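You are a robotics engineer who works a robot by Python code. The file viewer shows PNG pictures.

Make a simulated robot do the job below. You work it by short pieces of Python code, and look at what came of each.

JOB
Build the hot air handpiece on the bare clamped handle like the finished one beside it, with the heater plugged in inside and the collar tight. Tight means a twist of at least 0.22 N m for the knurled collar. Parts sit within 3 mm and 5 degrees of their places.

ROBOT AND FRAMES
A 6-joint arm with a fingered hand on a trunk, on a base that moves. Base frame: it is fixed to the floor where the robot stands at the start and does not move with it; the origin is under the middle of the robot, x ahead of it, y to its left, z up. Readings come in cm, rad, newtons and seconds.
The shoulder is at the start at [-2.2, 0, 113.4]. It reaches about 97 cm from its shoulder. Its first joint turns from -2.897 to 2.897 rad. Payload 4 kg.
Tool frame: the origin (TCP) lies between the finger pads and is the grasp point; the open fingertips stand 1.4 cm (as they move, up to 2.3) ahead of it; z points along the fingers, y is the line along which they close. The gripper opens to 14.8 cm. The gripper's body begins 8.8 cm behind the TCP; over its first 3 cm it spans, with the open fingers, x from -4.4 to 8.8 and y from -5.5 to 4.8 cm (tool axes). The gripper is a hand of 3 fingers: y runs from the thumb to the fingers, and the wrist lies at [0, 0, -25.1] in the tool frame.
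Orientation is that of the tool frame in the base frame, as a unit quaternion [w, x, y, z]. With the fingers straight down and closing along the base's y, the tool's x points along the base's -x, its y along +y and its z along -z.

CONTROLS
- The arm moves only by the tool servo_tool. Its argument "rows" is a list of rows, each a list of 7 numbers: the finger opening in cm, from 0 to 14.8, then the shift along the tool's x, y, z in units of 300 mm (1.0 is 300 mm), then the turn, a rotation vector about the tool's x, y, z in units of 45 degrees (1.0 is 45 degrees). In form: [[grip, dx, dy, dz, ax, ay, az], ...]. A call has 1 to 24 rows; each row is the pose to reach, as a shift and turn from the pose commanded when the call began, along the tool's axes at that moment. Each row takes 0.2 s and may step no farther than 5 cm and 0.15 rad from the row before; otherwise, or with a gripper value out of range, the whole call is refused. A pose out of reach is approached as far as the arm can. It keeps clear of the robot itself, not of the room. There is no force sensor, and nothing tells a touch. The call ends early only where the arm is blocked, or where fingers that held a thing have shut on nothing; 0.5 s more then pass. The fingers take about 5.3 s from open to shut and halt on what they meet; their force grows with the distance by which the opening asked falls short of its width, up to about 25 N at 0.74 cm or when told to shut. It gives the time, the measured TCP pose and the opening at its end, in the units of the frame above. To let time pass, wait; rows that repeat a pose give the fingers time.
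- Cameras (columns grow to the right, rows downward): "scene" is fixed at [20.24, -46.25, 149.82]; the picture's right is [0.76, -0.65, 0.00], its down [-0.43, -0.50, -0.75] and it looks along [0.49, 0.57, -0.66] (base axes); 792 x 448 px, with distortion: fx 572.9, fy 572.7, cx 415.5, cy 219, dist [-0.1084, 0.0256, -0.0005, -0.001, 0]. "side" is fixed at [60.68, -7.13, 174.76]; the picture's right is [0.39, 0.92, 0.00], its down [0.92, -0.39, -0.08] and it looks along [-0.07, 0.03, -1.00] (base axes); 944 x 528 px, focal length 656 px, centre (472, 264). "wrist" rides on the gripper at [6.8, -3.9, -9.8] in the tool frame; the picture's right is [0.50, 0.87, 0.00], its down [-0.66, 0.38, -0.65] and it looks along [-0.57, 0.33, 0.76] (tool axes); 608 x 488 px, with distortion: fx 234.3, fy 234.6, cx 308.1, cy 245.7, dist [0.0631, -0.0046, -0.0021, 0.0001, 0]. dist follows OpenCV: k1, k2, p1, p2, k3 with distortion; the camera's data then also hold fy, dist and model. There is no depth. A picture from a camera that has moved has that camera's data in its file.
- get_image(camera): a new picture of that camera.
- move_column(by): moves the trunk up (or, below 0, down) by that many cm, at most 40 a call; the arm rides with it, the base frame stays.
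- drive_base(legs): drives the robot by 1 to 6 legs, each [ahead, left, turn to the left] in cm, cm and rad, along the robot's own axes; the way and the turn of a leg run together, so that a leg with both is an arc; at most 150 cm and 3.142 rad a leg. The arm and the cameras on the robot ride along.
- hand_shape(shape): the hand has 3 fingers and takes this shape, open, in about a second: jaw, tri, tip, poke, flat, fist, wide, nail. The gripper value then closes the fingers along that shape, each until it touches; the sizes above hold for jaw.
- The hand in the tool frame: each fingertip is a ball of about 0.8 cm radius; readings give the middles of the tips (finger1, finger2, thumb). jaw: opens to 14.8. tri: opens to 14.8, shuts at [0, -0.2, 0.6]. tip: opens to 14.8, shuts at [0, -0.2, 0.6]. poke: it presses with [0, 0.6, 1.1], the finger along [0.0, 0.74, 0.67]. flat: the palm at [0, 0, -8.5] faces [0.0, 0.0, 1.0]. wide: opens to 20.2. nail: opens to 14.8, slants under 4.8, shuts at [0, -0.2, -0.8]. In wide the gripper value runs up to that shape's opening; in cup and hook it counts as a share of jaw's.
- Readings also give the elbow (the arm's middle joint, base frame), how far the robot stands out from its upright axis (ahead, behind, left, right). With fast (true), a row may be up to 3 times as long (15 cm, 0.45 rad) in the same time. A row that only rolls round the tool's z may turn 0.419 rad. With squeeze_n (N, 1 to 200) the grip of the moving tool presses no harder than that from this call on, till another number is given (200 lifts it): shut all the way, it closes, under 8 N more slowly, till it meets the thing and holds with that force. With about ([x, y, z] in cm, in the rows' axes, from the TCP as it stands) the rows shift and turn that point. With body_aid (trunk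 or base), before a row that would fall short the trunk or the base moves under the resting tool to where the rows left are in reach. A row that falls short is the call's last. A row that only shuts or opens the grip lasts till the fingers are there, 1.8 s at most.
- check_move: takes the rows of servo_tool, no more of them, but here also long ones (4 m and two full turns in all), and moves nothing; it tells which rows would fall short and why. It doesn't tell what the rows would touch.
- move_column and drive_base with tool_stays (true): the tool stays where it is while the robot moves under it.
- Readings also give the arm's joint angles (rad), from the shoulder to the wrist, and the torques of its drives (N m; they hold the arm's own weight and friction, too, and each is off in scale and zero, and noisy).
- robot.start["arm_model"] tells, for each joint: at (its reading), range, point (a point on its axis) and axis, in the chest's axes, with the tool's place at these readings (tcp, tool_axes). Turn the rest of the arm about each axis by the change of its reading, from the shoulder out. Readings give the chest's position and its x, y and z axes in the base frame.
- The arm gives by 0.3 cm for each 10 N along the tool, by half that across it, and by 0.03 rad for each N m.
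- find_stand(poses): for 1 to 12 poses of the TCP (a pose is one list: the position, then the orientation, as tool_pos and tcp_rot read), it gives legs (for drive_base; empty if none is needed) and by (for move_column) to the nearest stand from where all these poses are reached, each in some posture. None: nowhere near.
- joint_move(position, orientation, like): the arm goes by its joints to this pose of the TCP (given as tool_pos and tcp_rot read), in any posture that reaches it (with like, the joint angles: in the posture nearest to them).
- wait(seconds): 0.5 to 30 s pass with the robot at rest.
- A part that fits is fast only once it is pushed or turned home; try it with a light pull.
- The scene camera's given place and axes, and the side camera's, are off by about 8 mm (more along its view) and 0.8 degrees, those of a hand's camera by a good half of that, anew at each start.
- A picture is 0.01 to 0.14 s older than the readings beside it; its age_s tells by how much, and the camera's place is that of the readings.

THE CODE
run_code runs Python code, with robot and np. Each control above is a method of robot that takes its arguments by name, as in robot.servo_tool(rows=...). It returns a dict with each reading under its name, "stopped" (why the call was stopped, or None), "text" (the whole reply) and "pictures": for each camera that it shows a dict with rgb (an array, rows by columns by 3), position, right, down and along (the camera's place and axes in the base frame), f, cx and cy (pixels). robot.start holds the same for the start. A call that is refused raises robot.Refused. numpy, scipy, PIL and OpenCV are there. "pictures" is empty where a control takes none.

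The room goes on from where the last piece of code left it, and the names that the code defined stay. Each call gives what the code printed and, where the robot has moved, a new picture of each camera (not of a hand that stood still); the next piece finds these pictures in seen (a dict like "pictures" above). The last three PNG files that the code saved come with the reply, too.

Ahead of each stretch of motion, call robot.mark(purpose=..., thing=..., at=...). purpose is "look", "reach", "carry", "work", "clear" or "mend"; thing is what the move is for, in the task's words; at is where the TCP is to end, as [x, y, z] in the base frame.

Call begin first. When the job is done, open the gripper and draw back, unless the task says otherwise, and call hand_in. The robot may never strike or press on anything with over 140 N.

Request:
begin()

```text
The code runs in /workdir/runs/start0.
clock: 0.0
tool_pos: [34.5, -2.2, 109.71]
tcp_rot: [0.0, 0.0, 1.0, 0.0]
opening: 14.8
shape: jaw
fingertips: [[7.03, 4.08, 0.58], [-7.12, 4.15, 0.53], [0.01, -8.19, 0.68]]
joint angles: [0.068, -0.072, 0.0, 2.098, 0.01, 0.991, -1.642]
joint torques: [0.18, -9.08, -0.23, -6.21, -0.05, -0.02, 0.0]
elbow: [3.8, -0.06, 150.27]
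trunk travel left (down, up): [-28.2, 3.4]
robot x, y, heading: [0.14, -0.23, -0.003]
stands out: [42.8, 27.2, 35.6, 26.0]
chest position: [-5.28, 0.04, 113.75]
chest axes: [[0.9923, 0.0, -0.1236], [0.0, 1.0, 0.0], [0.1236, 0.0, 0.9923]]
at 0 s; pictures: scene, wrist, side
```

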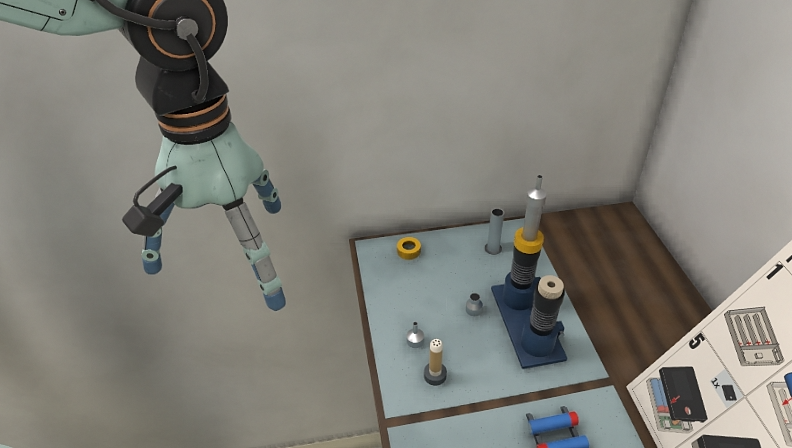

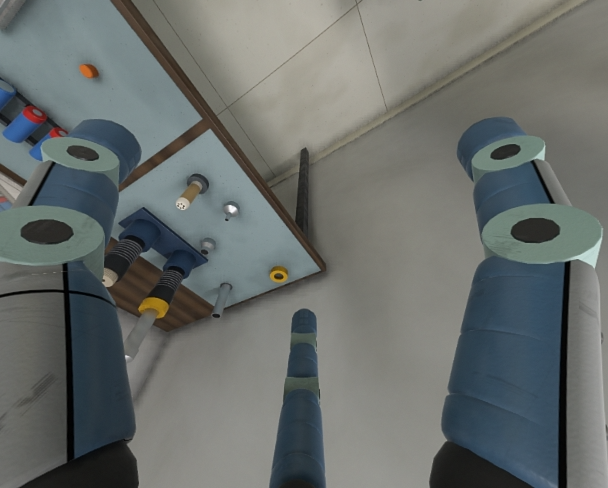

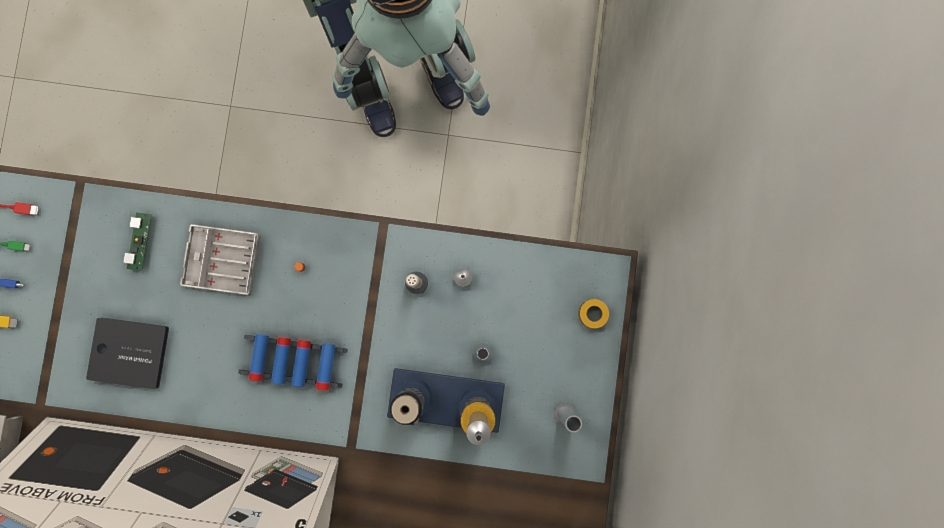

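```python
from PIL import Image
import cv2
print(robot.start.keys())
print(robot.start['arm_model'])
P=robot.start['pictures']
for k,v in P.items():
    print(k,{a:b for a,b in v.items() if a!='rgb'})
def crop(p,box,s,name):
    im=Image.fromarray(p['rgb']).crop(box)
    im=im.resize((im.width*s,im.height*s),Image.LANCZOS); im.save(name)
crop(P['scene'],(380,160,600,400),5,'a.png')
crop(P['side'],(370,250,630,460),5,'b.png')
crop(P['wrist'],(90,160,310,380),5,'c.png')
```

```text
dict_keys(['stopped', 'text', 'clock', 'tool_pos', 'tcp_rot', 'opening', 'shape', 'fingertips', 'joint angles', 'joint torques', 'elbow', 'trunk travel left (down, up)', 'robot x, y, heading', 'stands out', 'chest position', 'chest axes', 'pictures', 'arm_model'])
{'at': [0.06737, -0.07156, 0.0, 2.09823, 0.01012, 0.99135, -1.64323], 'range': [[-2.86234, 2.86234], [-1.46608, 2.05949], [0.0, 0.0], [0.03491, 2.56563], [-2.86234, 2.86234], [-2.00713, 2.00713], [-3.00197, 3.00197]], 'point': [[3.0, 0.0, -16.75], [3.0, 0.0, 0.0], [2.2, 0.05, 11.2], [4.11, -0.07, 37.62], [15.69, -0.86, 36.16], [36.74, -2.28, 25.82], [37.61, -2.28, 18.87]], 'axis': [[0.0, 0.0, -1.0], [0.0673, 0.9977, 0.0], [0.0, 0.0, 0.0], [0.0673, 0.9977, 0.0], [0.8959, -0.0605, -0.4402], [0.0718, 0.9974, 0.009], [0.1237, 0.0001, -0.9923]], 'slides': [False, False, False, False, False, False, False], 'tcp': [39.84, -2.28, 0.94], 'tool_axes': [[-0.9923, 0.0, -0.1237], [0.0, 1.0, 0.0001], [0.1237, 0.0001, -0.9923]]}
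scene {'position': array([ 20.24, -46.25, 149.82]), 'right': array([ 0.7575, -0.6529,  0.    ]), 'down': array([-0.4292, -0.4979, -0.7536]), 'along': array([ 0.492 ,  0.5708, -0.6574]), 'f': 572.9, 'cx': 415.5, 'cy': 219.0, 'fy': 572.7, 'dist': array([-0.1084,  0.0256, -0.0005, -0.001 ,  0.    ]), 'model': 'radial', 'age_s': 0.083}
wrist {'position': array([ 27.67,  -6.23, 119.61]), 'right': array([-4.998e-01,  8.661e-01,  6.000e-04]), 'down': array([0.6555, 0.3779, 0.6538]), 'along': array([ 0.566 ,  0.3271, -0.7567]), 'f': 234.3, 'cx': 308.1, 'cy': 245.7, 'fy': 234.6, 'dist': array([ 0.0631, -0.0046, -0.0021,  0.0001,  0.    ]), 'model': 'radial', 'age_s': 0.052}
side {'position': array([ 60.68,  -7.13, 174.76]), 'right': array([0.3896, 0.921 , 0.    ]), 'down': array([ 0.9181, -0.3884, -0.0785]), 'along': array([-0.0723,  0.0306, -0.9969]), 'f': 655.5, 'cx': 472.0, 'cy': 264.0, 'age_s': 0.041}
at 0 s; pictures: a.png, b.png, c.png
```

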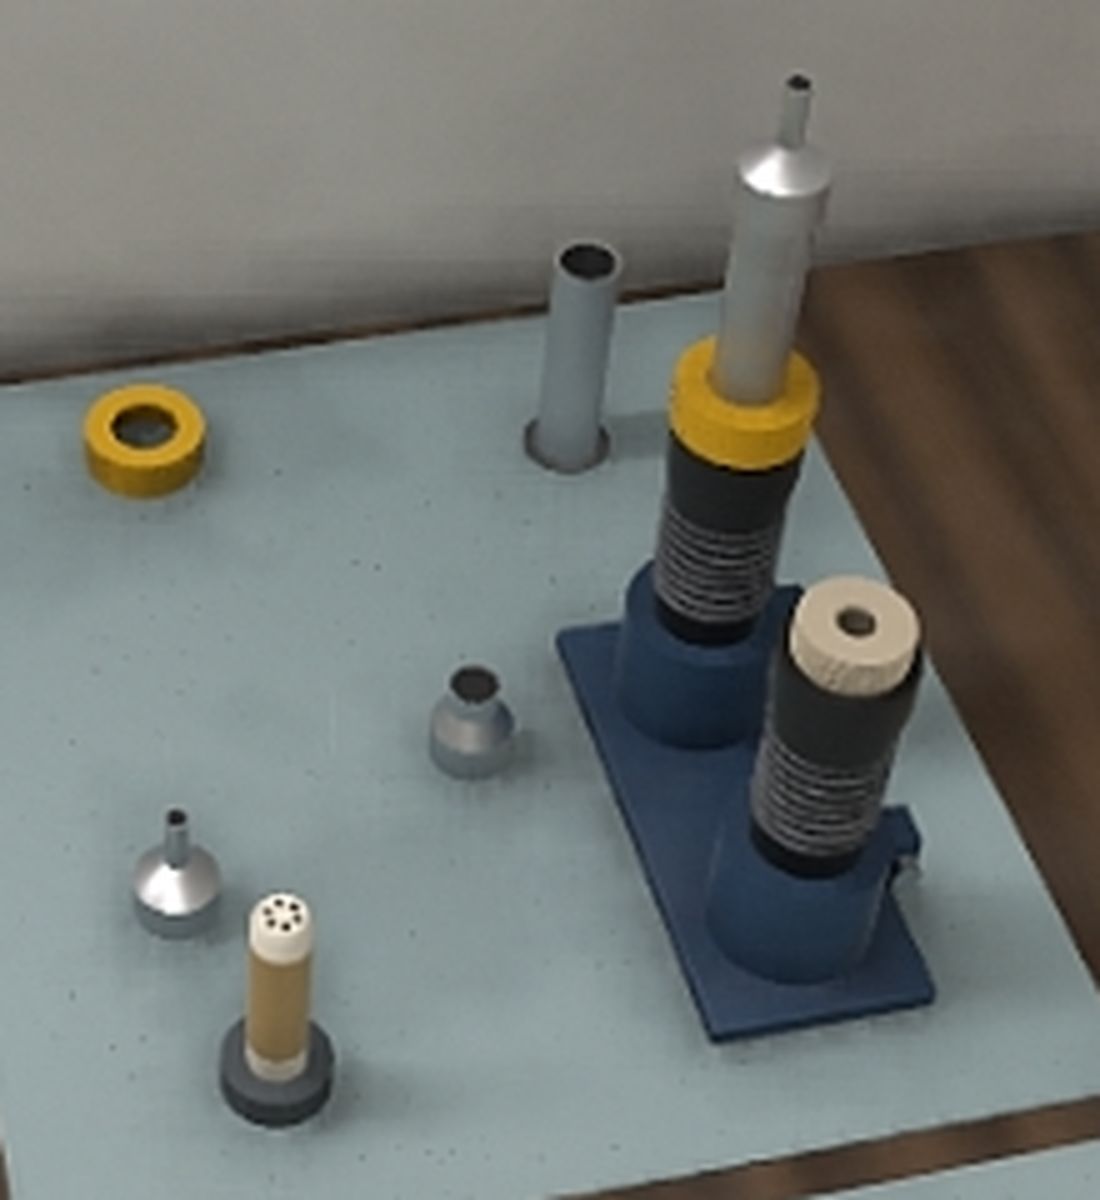

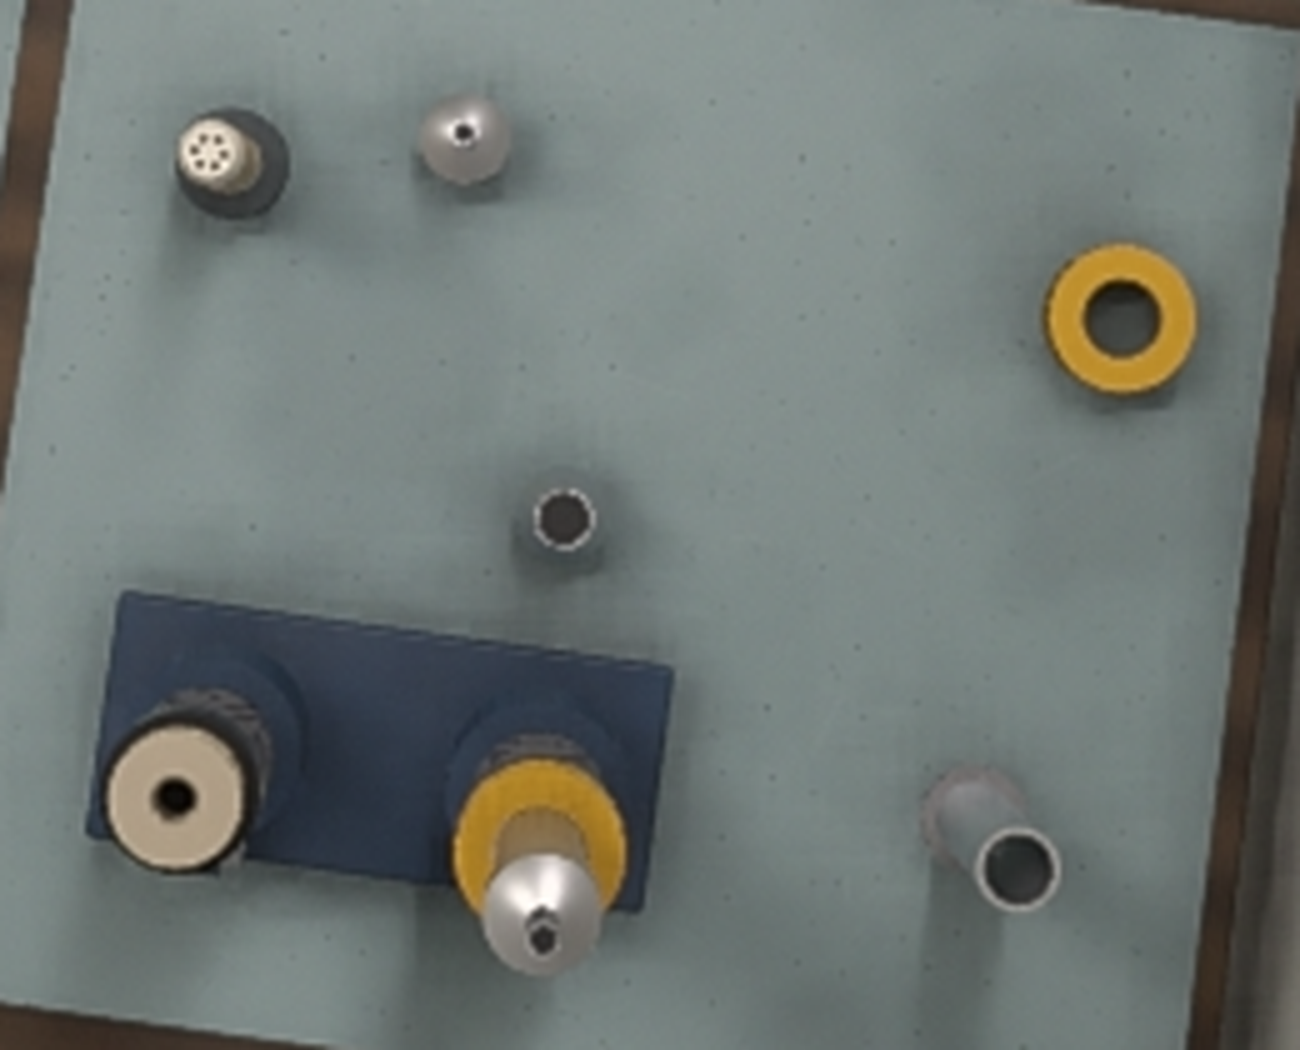

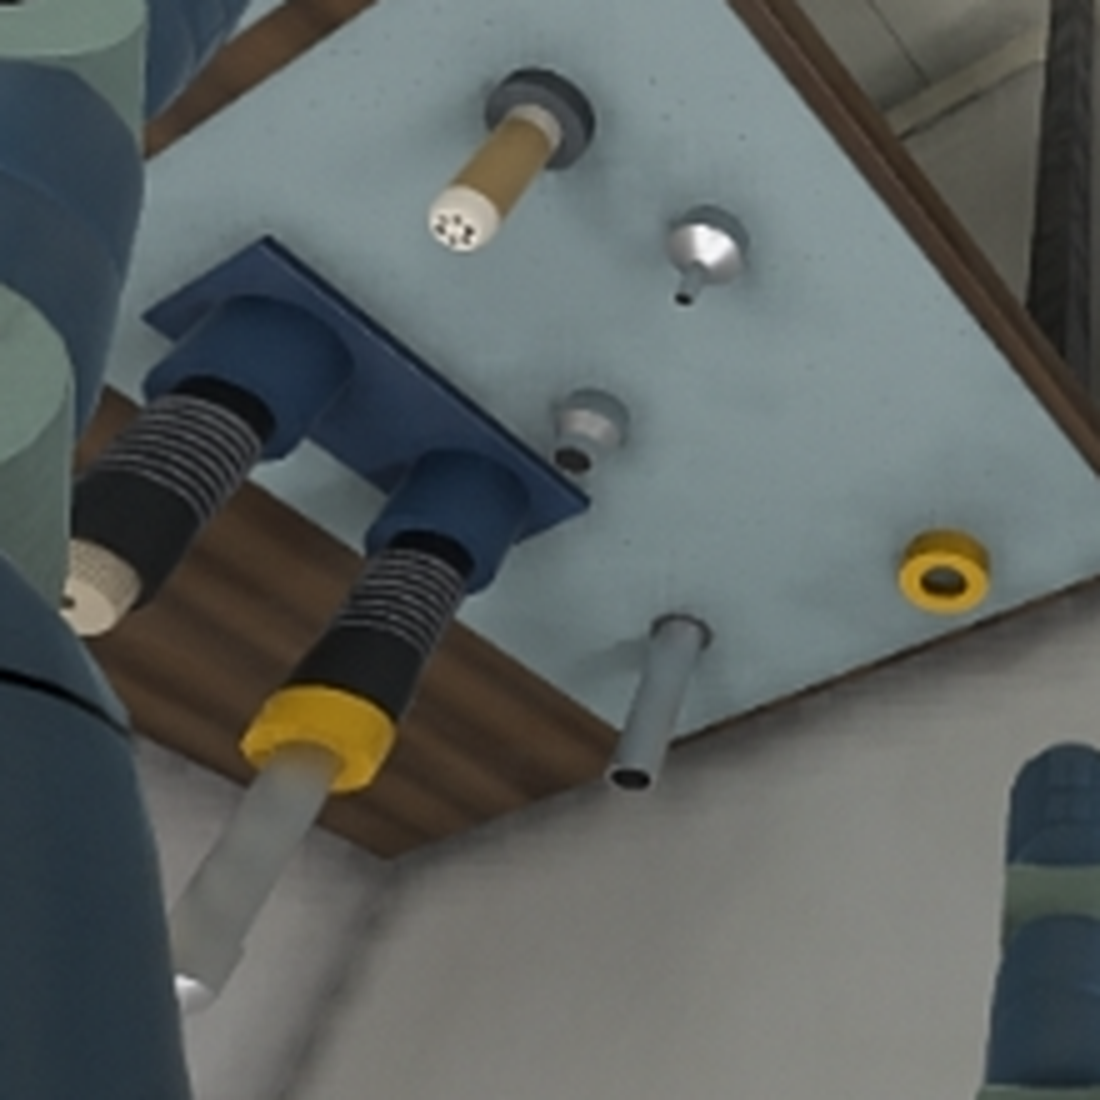

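```python
from scipy.spatial.transform import Rotation as Rot
from scipy.optimize import least_squares
np.set_printoptions(precision=3,suppress=True,linewidth=150)
def camK(p):
    return np.array([[p['f'],0,p['cx']],[0,p.get('fy',p['f']),p['cy']],[0,0,1.]]), np.array(p.get('dist',np.zeros(5)),float)
def camR(p): 
    M=np.array([p['right'],p['down'],p['along']]).T
    u,s,vt=np.linalg.svd(M); return u@vt
def ray(p,uv):
    K,d=camK(p)
    n=cv2.undistortPointsIter(np.array([[uv]],float),K,d,None,None,(3,50,1e-9))[0,0]
    v=camR(p)@np.array([n[0],n[1],1]); return np.array(p['position'],float),v/np.linalg.norm(v)
def proj(p,X):
    K,d=camK(p); X=np.atleast_2d(X).astype(float)
    c=(X-p['position'])@camR(p)
    return cv2.projectPoints(c,np.zeros(3),np.zeros(3),K,d)[0][:,0]
def tri(obs):
    A=np.zeros((3,3));b=np.zeros(3)
    for p,uv in obs:
        o,v=ray(p,uv);M=np.eye(3)-np.outer(v,v);A+=M;b+=M@o
    X=np.linalg.solve(A,b)
    return X,[np.round(proj(p,X)[0]-uv,1) for p,uv in obs]
def cv(o,s,d): return {k:np.array(v)/s+np.array(o)-0.5 for k,v in d.items()}
o_sc=cv((380,160),5,dict(heat=(282,914),noz=(177,818),wide=(475,684),col=(145,425),tube=(588,261),hole=(856,621),mtip=(799,82),pA=(713,1038),pB=(557,633),pC=(934,992)))
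o_si=cv((370,250),5,dict(heat=(209,152),noz=(464,132),wide=(564,519),col=(1122,318),tube=(1019,869),hole=(175,797),mtip=(543,938),pA=(122,592),pB=(674,668),pC=(86,835)))
o_wr=cv((90,160),5,dict(heat=(455,230),noz=(684,298),wide=(573,460),col=(944,579),tube=(631,777),hole=(64,602),pA=(264,243),pB=(588,505),pC=(141,318)))
for k in o_sc:
    ob=[(P['scene'],o_sc[k]),(P['side'],o_si[k])]
    print(k,*tri(ob))
    if k in o_wr: print('    ',*tri(ob+[(P['wrist'],o_wr[k])]))
crop(P['scene'],(500,165,580,325),8,'a.png')
crop(P['scene'],(395,285,495,395),10,'b.png')
crop(P['scene'],(100,100,320,330),5,'c.png')
```

```text
heat [ 53.007 -12.664  86.937] [array([1.1, 0.1]), array([ 0.4, -1. ])]
     [ 53.01  -13.031  88.336] [array([ 3.2, -4.6]), array([-3.1, -0.5]), array([ 3.6, -2.7])]
noz [54.936 -6.109 83.239] [array([1.1, 0.1]), array([ 0.4, -1.1])]
     [54.945 -6.569 84.635] [array([ 3.2, -4.1]), array([-2.8, -0.3]), array([ 3. , -2.4])]
wide [65.922 -7.68  82.33 ] [array([1.5, 0.1]), array([ 0.7, -1.5])]
     [65.736 -8.072 83.701] [array([ 3.1, -3.8]), array([-2.3, -1.1]), array([ 2.4, -2. ])]
col [66.931  9.319 80.552] [array([1.8, 0.1]), array([ 0.8, -2. ])]
     [66.79   8.718 81.845] [array([ 3.4, -3.1]), array([-1.8, -1.4]), array([ 1.8, -1.7])]
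tube [78.498 -0.151 87.797] [array([2.1, 0. ]), array([ 1.1, -2.5])]
     [78.111 -0.634 89.053] [array([ 3.4, -3.3]), array([-2.1, -2.3]), array([ 2. , -1.8])]
hole [ 67.842 -19.057  93.23 ] [array([ 1.4, -0. ]), array([ 0.7, -1.3])]
     [ 67.624 -19.176  94.38 ] [array([ 2.4, -4.6]), array([-1.9, -1.3]), array([ 2.6, -3.2])]
mtip [ 72.461 -11.269 104.554] [array([ 2.4, -0.1]), array([ 1.3, -2.7])]
pA [ 63.136 -20.293  79.765] [array([0.7, 0. ]), array([ 0.3, -0.7])]
     [ 62.99  -20.477  81.229] [array([ 2.3, -4.5]), array([-2.5, -0.3]), array([ 2.6, -2.5])]
pB [71.198 -6.457 79.856] [array([1.4, 0. ]), array([ 0.6, -1.5])]
     [70.923 -6.895 81.218] [array([ 2.9, -3.3]), array([-2.5, -1.1]), array([ 2.3, -1.5])]
pC [ 69.02  -23.741  80.158] [array([1.1, 0. ]), array([ 0.6, -1. ])]
     [ 68.778 -23.868  81.492] [array([ 2.4, -3.9]), array([-2.2, -0.8]), array([ 2.5, -2. ])]
at 0 s; pictures: a.png, b.png, c.png
```

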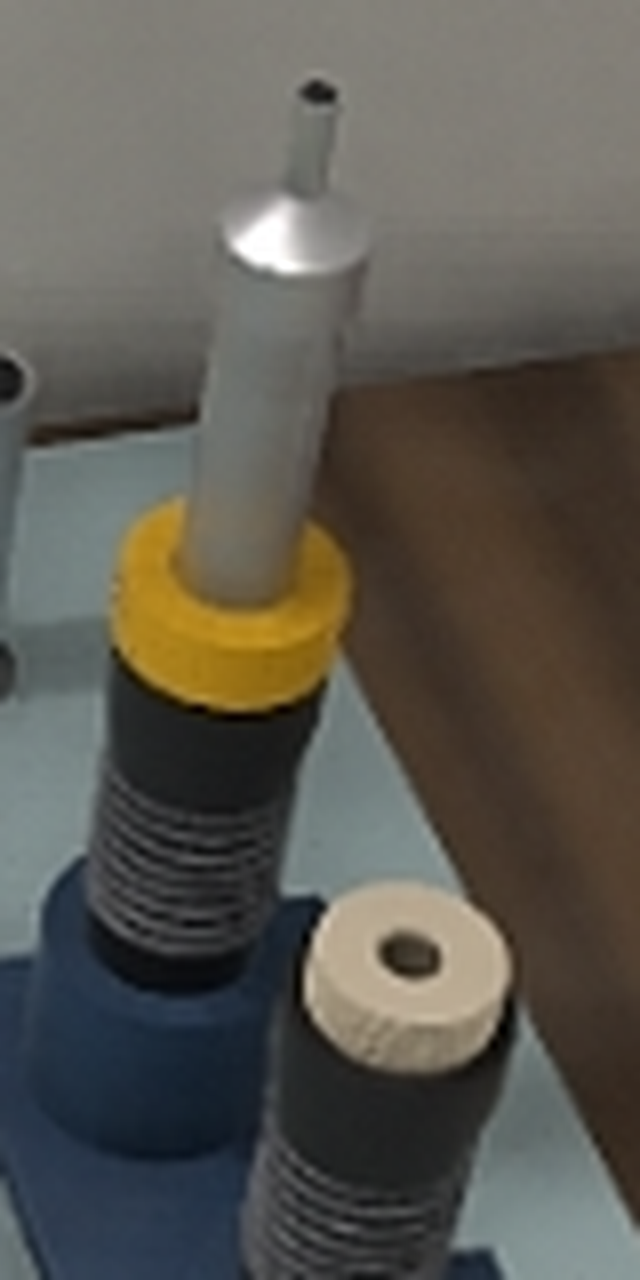

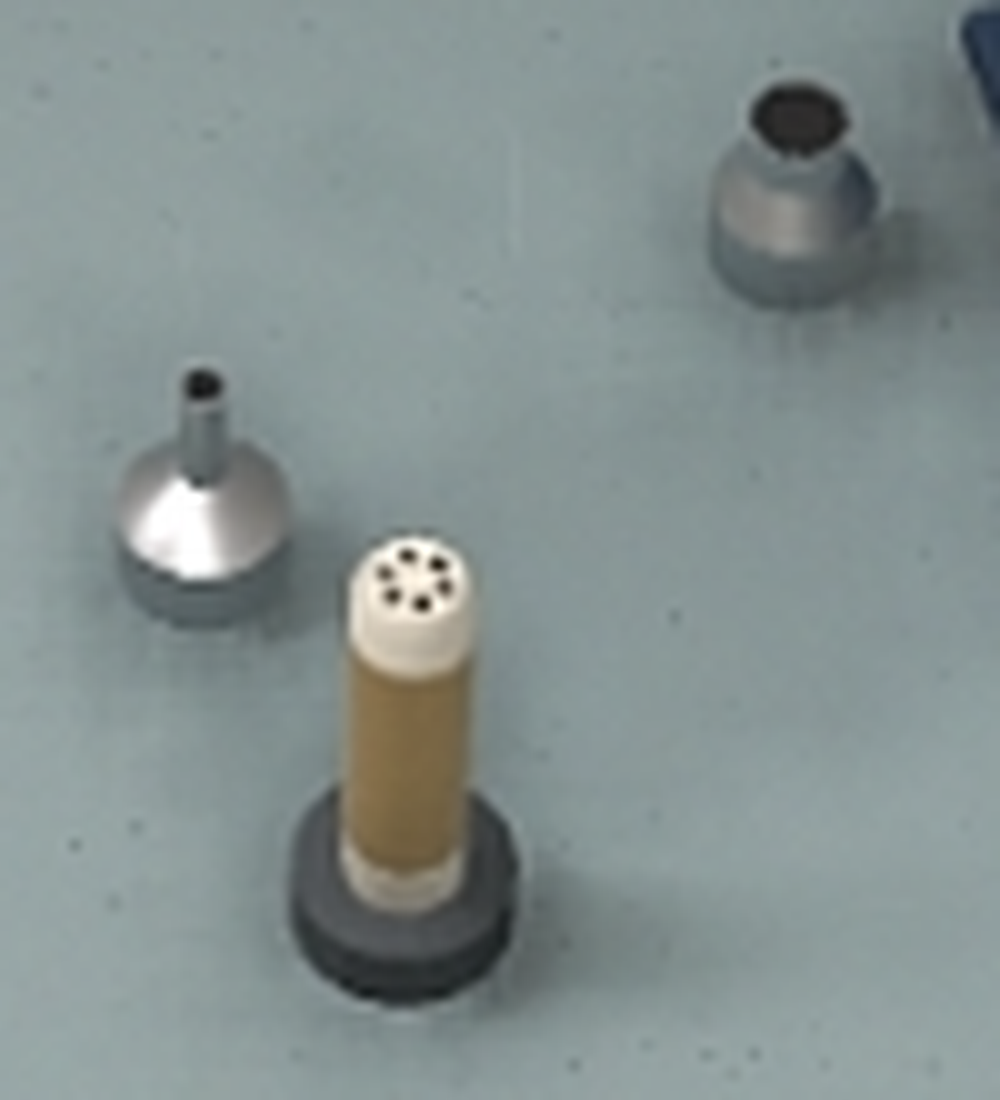

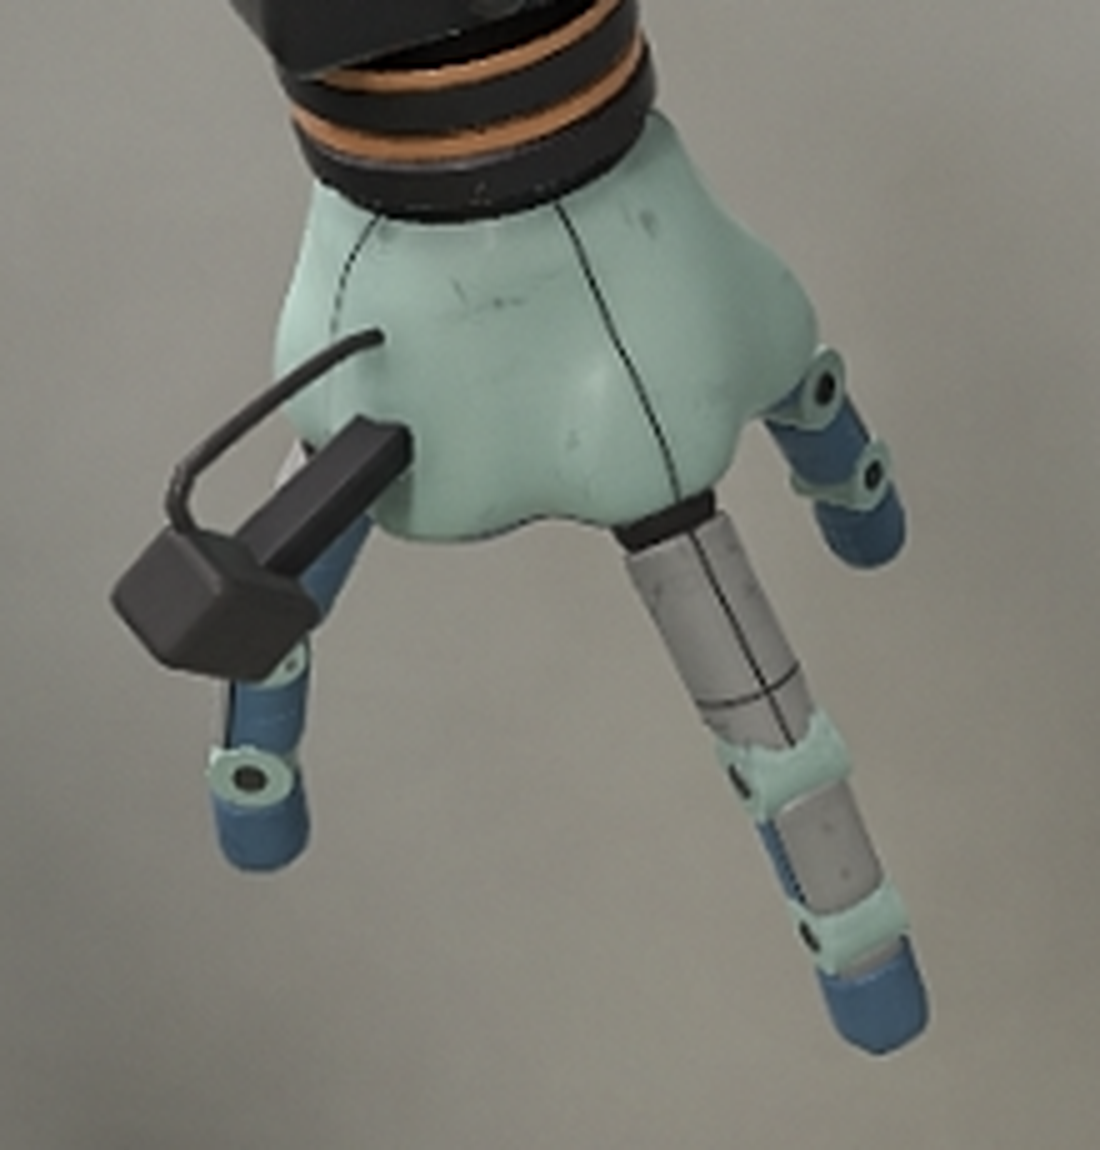

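```python
def onz(p,uv,z):
    o,v=ray(p,uv); return o+v*(z-o[2])/v[2]
for uv in [(0,166),(380,217),(637,251),(611,520)]: print('table',onz(P['side'],uv,80.5))
for uv in [(600,5),(571,238)]: print('wall foot',onz(P['side'],uv,0))
for uv in [(383,135),(452,108)]: print('toe',onz(P['side'],uv,3))
q=[0,0,1,0]
poses=[[53,-13,86]+q,[55,-6.5,81.5]+q,[66.8,8.7,82]+q,[78.1,-.6,87]+q,[78.1,-.6,110]+q,[67.6,-19.2,94]+q,[67.6,-19.2,113]+q]
print(robot.find_stand(poses=poses))
crop(P['side'],(280,0,520,150),5,'a.png')
import inspect
print([m for m in dir(robot) if not m.startswith('_')])
```

```text
table [ 13.788 -62.097  80.5  ]
table [ 42.346 -13.864  80.5  ]
table [61.396 18.45  80.5  ]
table [94.518 -0.324 80.5  ]
wall foot [-4.273 58.71   0.   ]
wall foot [51.909 25.419  0.   ]
toe [  7.149 -10.283   3.   ]
toe [7.533 9.537 3.   ]
{'stopped': None, 'text': 'legs: [[30.0, 0.0, 0.0]]\nby: 0.0', 'legs': [[30.0, 0.0, 0.0]], 'by': 0.0, 'pictures': {}}
['Refused', 'start']
at 0 s; pictures: scene, wrist, side, a.png
```

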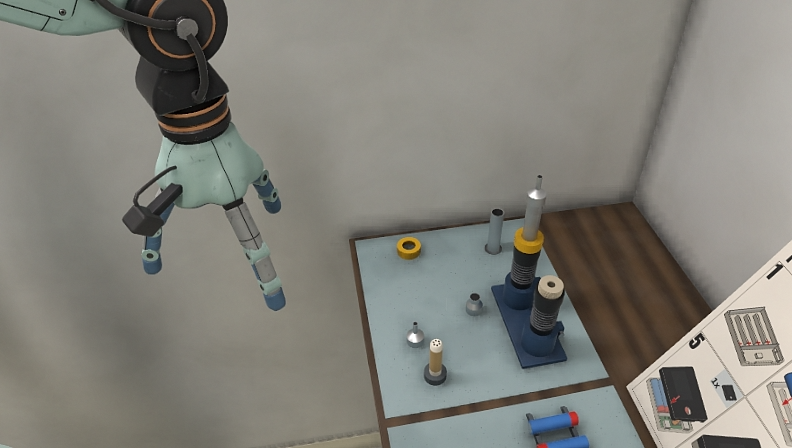

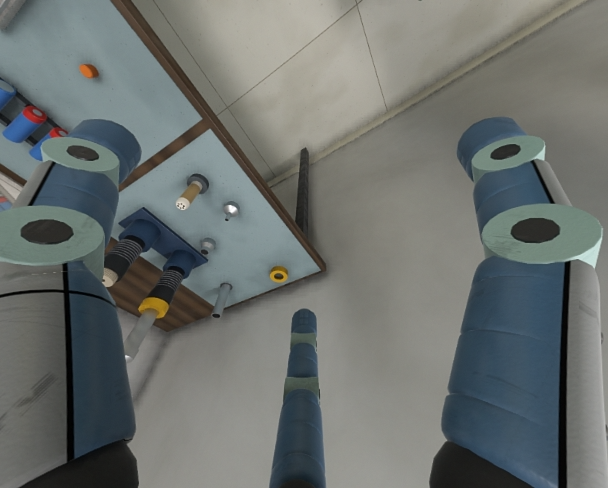

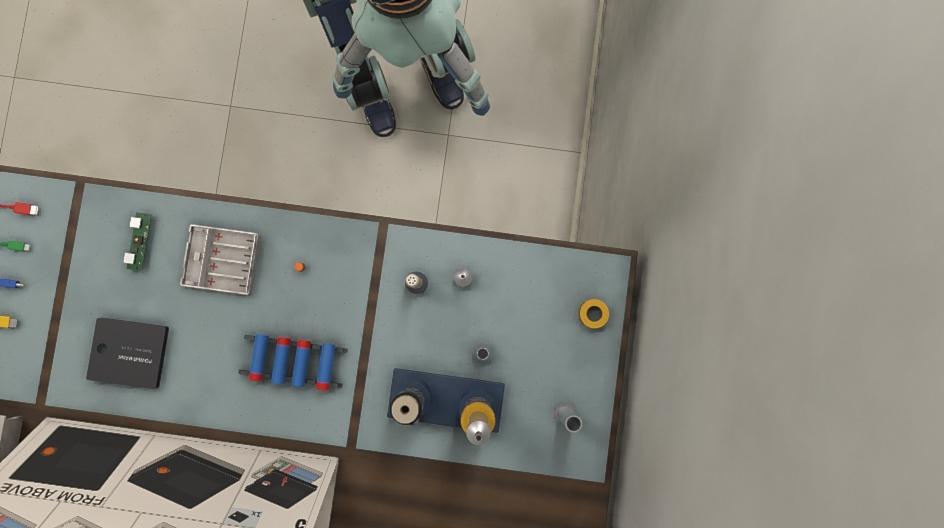

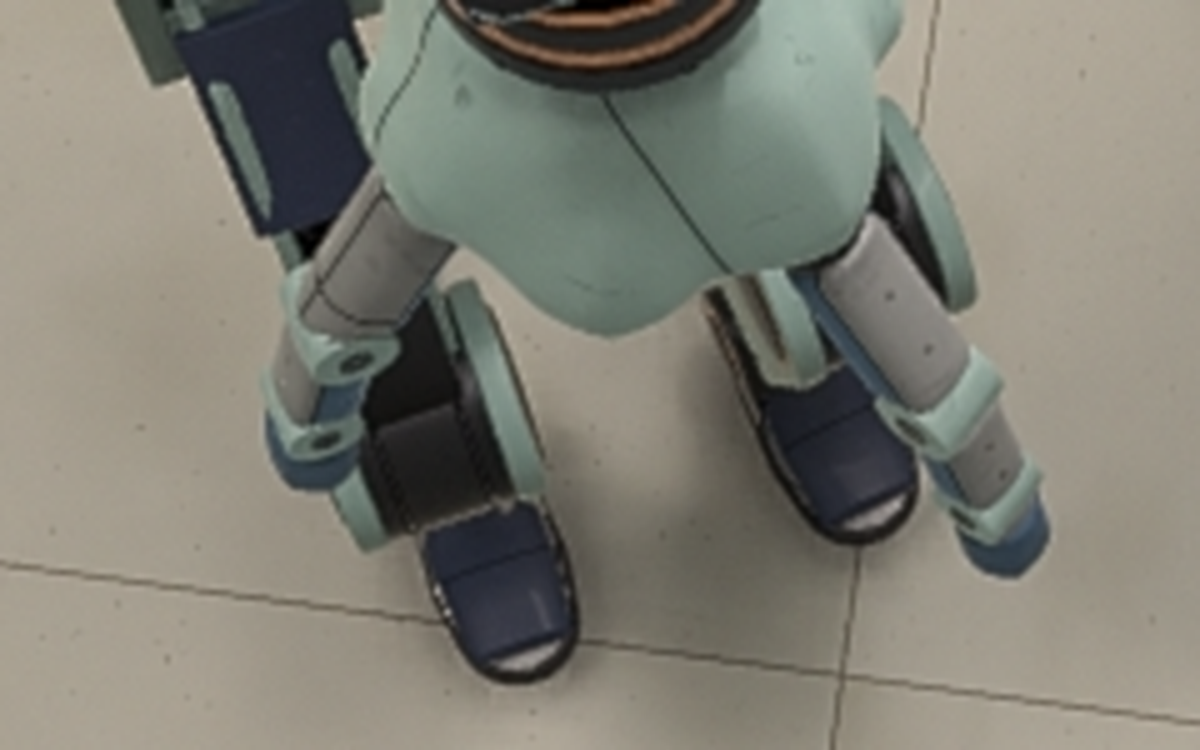

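```python
LOG=[]
def keep(name,r):
    pics={c:robot.get_image(camera=c)['pictures'][c] for c in ('scene','side','wrist')}
    LOG.append(dict(name=name,r={k:v for k,v in r.items() if k!='pictures'},pics=pics)); return len(LOG)-1
LOG.append(dict(name='start',r={k:v for k,v in robot.start.items() if k!='pictures'},pics=P))
robot.mark(purpose='reach',thing='heater',at=[50,-24,109.7])
r=robot.drive_base(legs=[[21,-4.5,-0.42]])
print(r['text'])
keep('drive',r)
g=robot.get_image(camera='wrist'); print(g['text']); print({a:b for a,b in g['pictures']['wrist'].items() if a!='rgb'})
```

```text
clock: 2.0
tool_pos: [49.86, -24.73, 109.75]
tcp_rot: [0.0, 0.209, 0.978, 0.0]
opening: 14.8
shape: jaw
fingertips: [[7.03, 4.08, 0.58], [-7.12, 4.15, 0.53], [0.01, -8.19, 0.68]]
joint angles: [0.068, -0.072, 0.0, 2.098, 0.01, 0.991, -1.644]
joint torques: [0.04, -9.28, -0.25, -5.94, -0.06, -0.07, 0.04]
elbow: [22.54, -10.04, 150.52]
trunk travel left (down, up): [-28.3, 3.4]
robot x, y, heading: [19.29, -8.48, -0.416]
stands out: [42.8, 27.1, 35.6, 26.0]
chest position: [14.64, -6.6, 113.65]
chest axes: [[0.9057, -0.4052, -0.1243], [0.4084, 0.9128, 0.0], [0.1134, -0.0508, 0.9922]]
taken
{'position': array([ 42.14, -25.59, 119.56]), 'right': array([-0.102,  0.995,  0.001]), 'down': array([0.754, 0.077, 0.652]), 'along': array([ 0.648,  0.067, -0.758]), 'f': 234.3, 'cx': 308.1, 'cy': 245.7, 'fy': 234.6, 'dist': array([ 0.063, -0.005, -0.002,  0.   ,  0.   ]), 'model': 'radial', 'age_s': 0.019}
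at 2 s; pictures: scene, wrist, side
```

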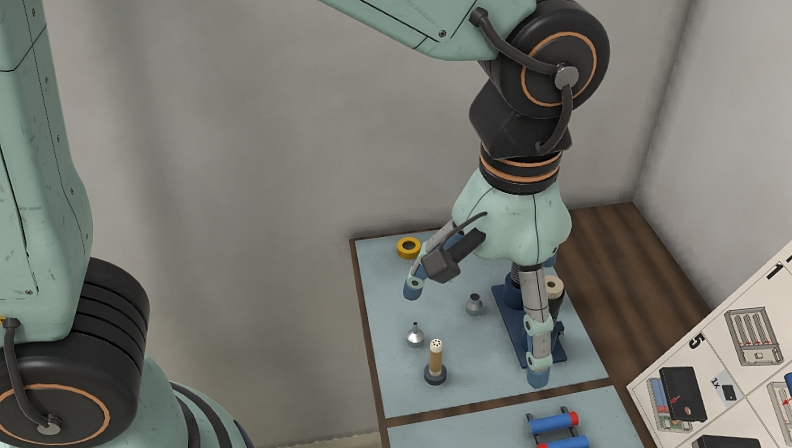

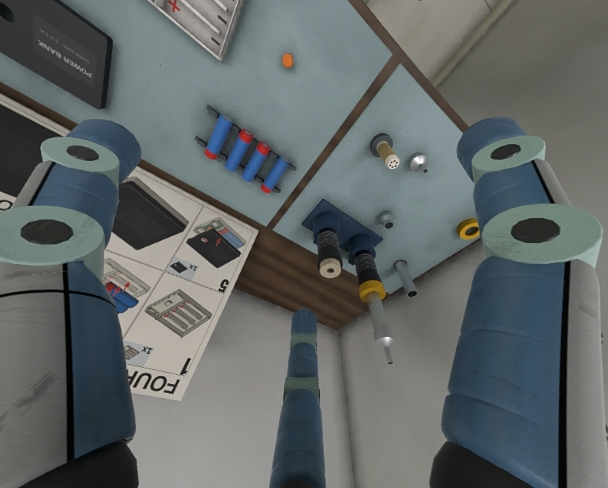

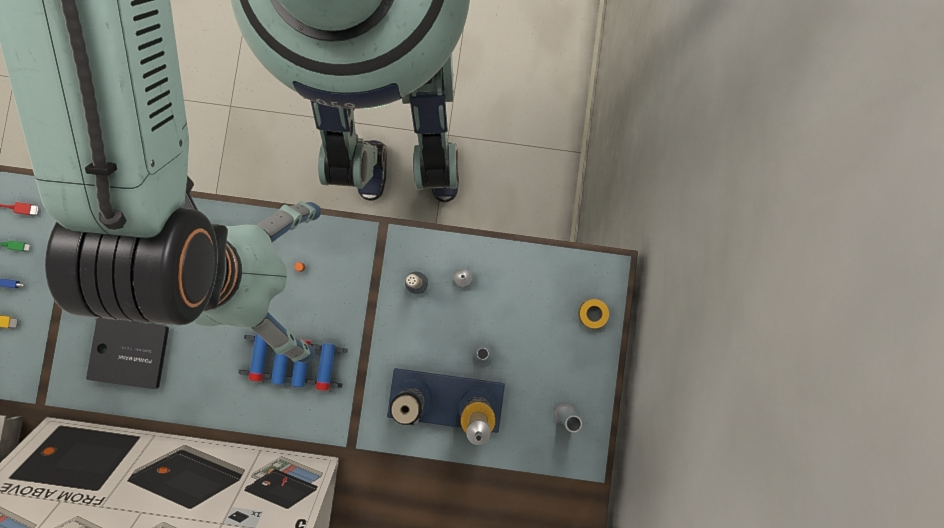

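```python
W=LOG[1]['pics']['wrist']
crop(W,(290,120,490,380),5,'a.png')
crop(LOG[1]['pics']['scene'],(390,220,590,400),6,'b.png')
crop(LOG[1]['pics']['side'],(240,190,340,380),6,'c.png')
print(repr(W['position']),W['along'].tolist(), seen['wrist']['position'])
```

```text
array([ 42.14, -25.59, 119.56]) [0.6483, 0.0674, -0.7584] [ 42.14 -25.59 119.56]
at 2 s; pictures: a.png, b.png, c.png
```

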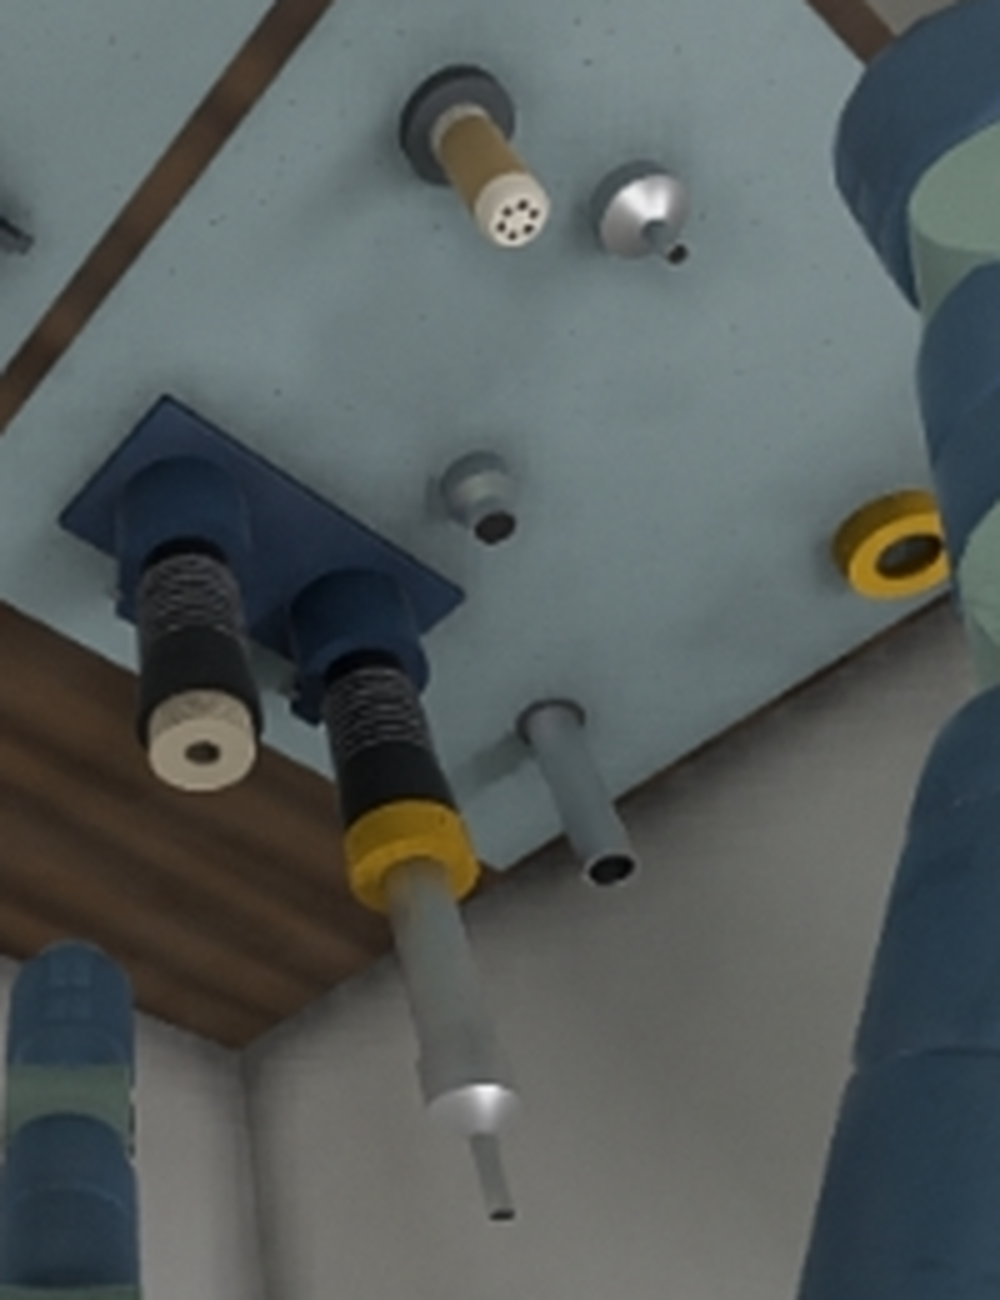

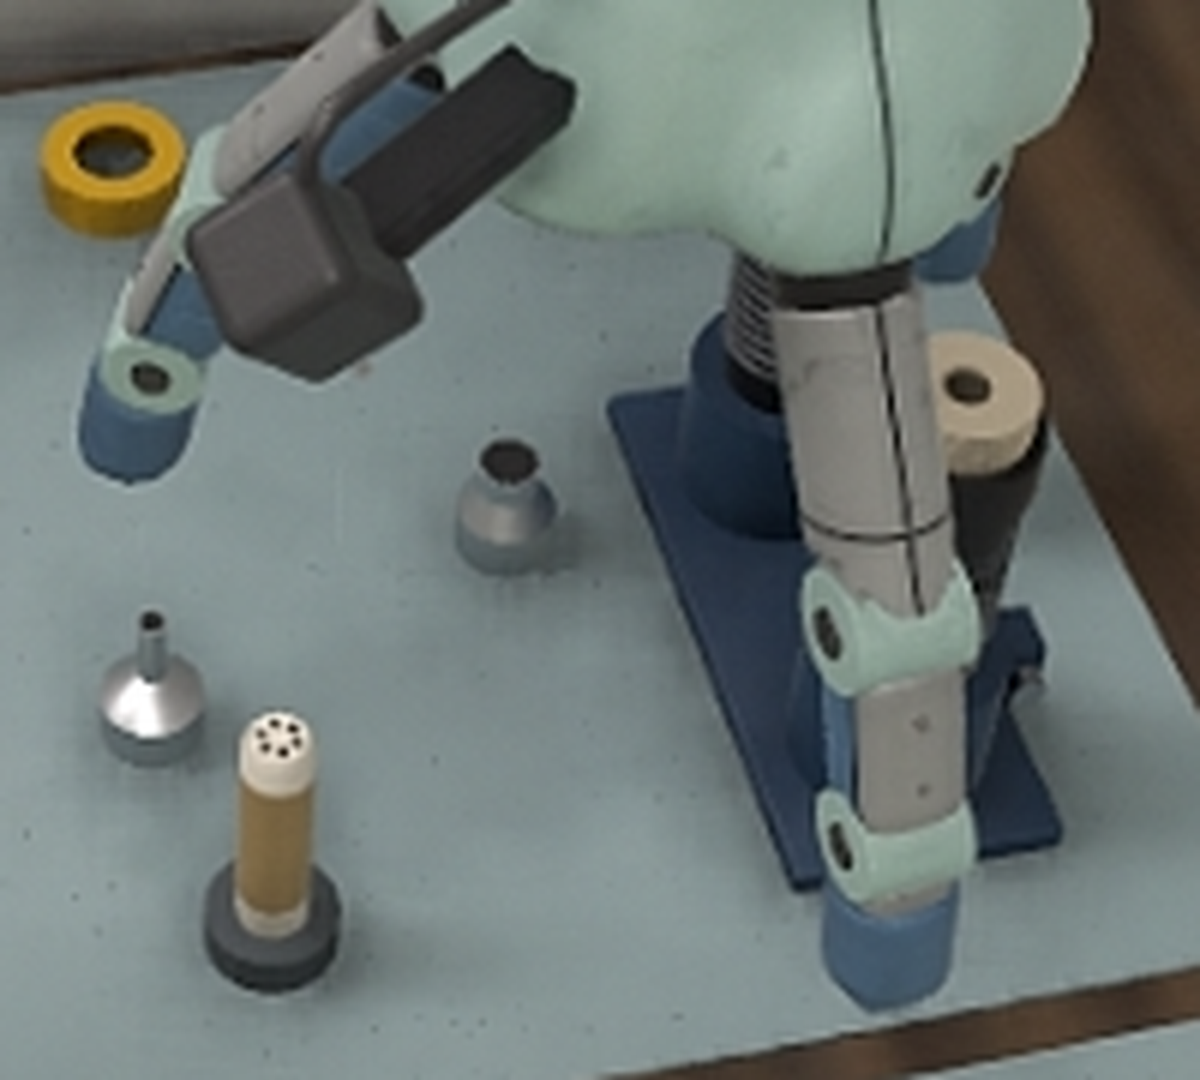

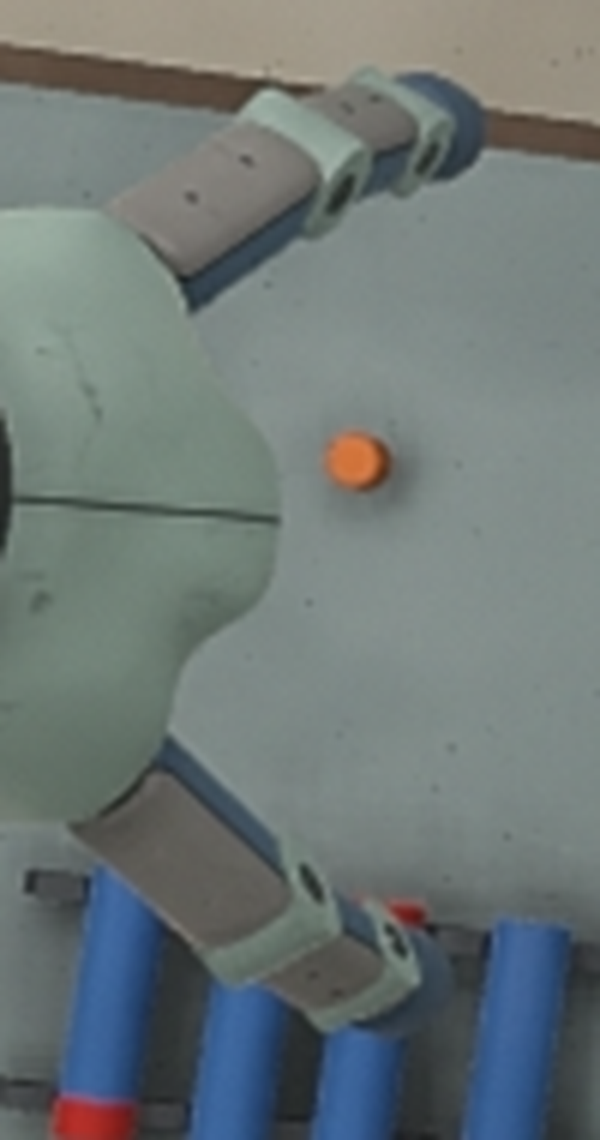

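```python
def Rq(q): return Rot.from_quat([q[1],q[2],q[3],q[0]]).as_matrix()
def pose(r): return np.array(r['tool_pos'],float),Rq(r['tcp_rot'])
OBS=[] # (log idx, cam, name, uv, sigma)
def add(i,c,d,s=0.4):
    for k,v in d.items(): OBS.append((i,c,k,np.array(v,float),s))
add(0,'scene',o_sc);add(0,'side',o_si);add(0,'wrist',o_wr)
add(1,'wrist',cv((290,120),5,dict(heat=(518,221),noz=(677,254),wide=(494,527),col=(908,556),tube=(610,868),hole=(202,751),mtip=(502,1214),pA=(166,402),pB=(465,598),pC=(59,523))))
OBS=[(i,c,k,v,(1.0 if k[0]=='p' or (k=='hole' and c=='wrist' and i==0) else s)) for i,c,k,v,s in OBS]
add(0,'scene',cv((100,100),5,dict(F0=(262,828),F2=(880,1000),F1=(864,527))),1.5)
add(0,'side',cv((280,0),5,dict(F2=(312,445),F1=(1006,532))),1.5)
add(1,'scene',cv((390,220),6,dict(F0=(134,430),F2=(886,945))),1.5)
add(1,'side',cv((240,190),6,dict(F0=(431,126),F1=(400,982))),1.5)
add(1,'wrist',dict(F1=(303.7,320.5)),1.5)
add(1,'wrist',dict(F0=(490,148),F2=(108,150)),4)
def adj(p,d):
    q=dict(p);R=camR(p);q['position']=np.array(p['position'])+R@d[:3]
    R2=R@Rot.from_rotvec(d[3:]).as_matrix();q['right'],q['down'],q['along']=R2.T;return q
def BA(verbose=True):
    global CAL,PT,VN
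    names=sorted({o[2] for o in OBS if o[2][0]!='F'})
    views=sorted({o[0] for o in OBS if o[1]=='wrist'})
    X0=[tri([(LOG[i]['pics'][c],v) for i,c,k,v,s in OBS if k==n])[0] for n in names]
    groups={}
    for o in OBS: groups.setdefault(o[:2],[]).append(o)
    def un(x):
        return dict(scene=x[:6],side=x[6:12],wrist=x[12:18]),dict(zip(views,x[18:18+6*len(views)].reshape(-1,6))),dict(zip(names,x[18+6*len(views):].reshape(-1,3)))
    def f(x,pr=False):
        cal,vn,pt=un(x);res=[]
        res+=list(cal['scene']/[.5,.5,.9,.008,.008,.008])+list(cal['side']/[.5,.5,.9,.008,.008,.008])+list(cal['wrist']/[.3,.3,.4,.005,.005,.005])
        for v in views: res+=list(vn[v]/[.05,.05,.05,.002,.002,.002])
        for (i,c),os_ in groups.items():
            p=adj(LOG[i]['pics'][c],cal[c]+(vn[i] if c=='wrist' else 0))
            t,R=pose(LOG[i]['r'])
            X=[t+R@np.array(LOG[i]['r']['fingertips'][int(o[2][1])]) if o[2][0]=='F' else pt[o[2]] for o in os_]
            e=proj(p,np.array(X))-np.array([o[3] for o in os_])
            res+=list((e/np.array([o[4] for o in os_])[:,None]).ravel())
            if pr: print(i,c,' '.join('%s(%.1f,%.1f)'%(o[2],*ee) for o,ee in zip(os_,e)))
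        res+=[(pt['pA'][2]-pt['pB'][2])/.05,(pt['pA'][2]-pt['pC'][2])/.05]
        return np.array(res)
    s=least_squares(f,np.r_[np.zeros(18+6*len(views)),np.ravel(X0)],x_scale='jac')
    CAL,VN,PT=un(s.x)
    sd=un(np.sqrt(np.diag(np.linalg.inv(s.jac.T@s.jac))))
    if verbose:
        f(s.x,True);print('cost',s.cost)
        for k in CAL: print(k,CAL[k],sd[0][k])
        for k in VN: print(k,VN[k])
        for k in PT: print(k,PT[k],sd[2][k])
BA()
def cam(i,c,vn=True): return adj(LOG[i]['pics'][c],CAL[c]+(VN.get(i%len(LOG),0) if c=='wrist' and vn else 0))
nw=np.array([.51,.86,0])
for uv in [(600,5),(571,238)]: print('wall foot',onz(cam(0,'side'),uv,0)@nw)
for uv in [(637,251),(611,520)]: print('table',onz(cam(0,'side'),uv,81)@nw)
print(PT['col']@nw,PT['tube']@nw)
```

```text
0 scene heat(0.1,-0.1) noz(-0.1,-0.0) wide(0.1,0.0) col(-0.2,0.1) tube(0.1,-0.0) hole(-0.1,0.2) mtip(0.1,-0.0) pA(-0.1,-0.9) pB(0.0,0.0) pC(0.3,0.1) F0(1.0,-0.7) F2(-1.3,0.9) F1(-0.3,-0.1)
0 side heat(-0.0,-0.0) noz(-0.1,0.1) wide(0.0,-0.1) col(0.0,-0.0) tube(-0.1,-0.0) hole(0.1,0.1) mtip(0.0,-0.1) pA(-0.0,0.2) pB(-0.2,0.2) pC(0.3,-0.1) F2(1.2,-0.3) F1(0.1,-0.6)
0 wrist heat(0.0,0.1) noz(0.1,0.0) wide(-0.0,-0.1) col(-0.1,0.3) tube(0.2,-0.0) hole(-1.2,-0.8) pA(-0.5,-0.3) pB(0.3,0.3) pC(0.1,-0.3)
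1 wrist heat(-0.0,-0.1) noz(-0.0,0.0) wide(0.1,0.0) col(-0.2,-0.1) tube(-0.0,0.1) hole(0.3,0.1) mtip(0.0,-0.0) pA(0.1,-0.7) pB(0.1,-0.3) pC(-0.0,0.0) F1(0.5,0.9) F0(-6.8,-0.9) F2(5.3,-4.7)
1 scene F0(1.2,-1.1) F2(-0.7,-0.6)
1 side F0(-0.6,1.0) F1(-1.1,-0.7)
cost 18.218779209234192
scene [ 0.379 -0.698  0.596  0.002  0.007  0.008] [0.197 0.201 0.173 0.003 0.003 0.003]
side [ 0.118 -0.019 -0.091 -0.006 -0.    -0.005] [0.293 0.272 0.253 0.004 0.004 0.003]
wrist [ 0.416 -0.259  0.917 -0.005 -0.003  0.002] [0.089 0.097 0.095 0.003 0.003 0.003]
0 [-0.005  0.005 -0.012 -0.001 -0.001  0.001]
1 [ 0.017 -0.012  0.026 -0.     0.    -0.   ]
col [67.527  8.89  81.787] [0.177 0.169 0.251]
heat [ 53.724 -12.785  88.031] [0.102 0.088 0.167]
hole [ 68.46  -19.111  93.906] [0.134 0.09  0.162]
mtip [ 73.009 -11.419 105.207] [0.131 0.092 0.133]
noz [55.643 -6.33  84.437] [0.12  0.107 0.194]
pA [ 63.806 -20.294  80.847] [0.175 0.127 0.25 ]
pB [71.81  -6.672 80.848] [0.211 0.159 0.252]
pC [ 69.708 -23.748  80.852] [0.199 0.135 0.251]
tube [79.052 -0.421 88.68 ] [0.196 0.142 0.226]
wide [66.553 -7.86  83.347] [0.156 0.118 0.219]
wall foot 48.126357760176646
wall foot 48.52915839172313
table 47.23474048698711
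table 48.22312225112438
42.084088084315106 39.95471645362471
at 2 s; pictures: none, as the robot has not moved
```

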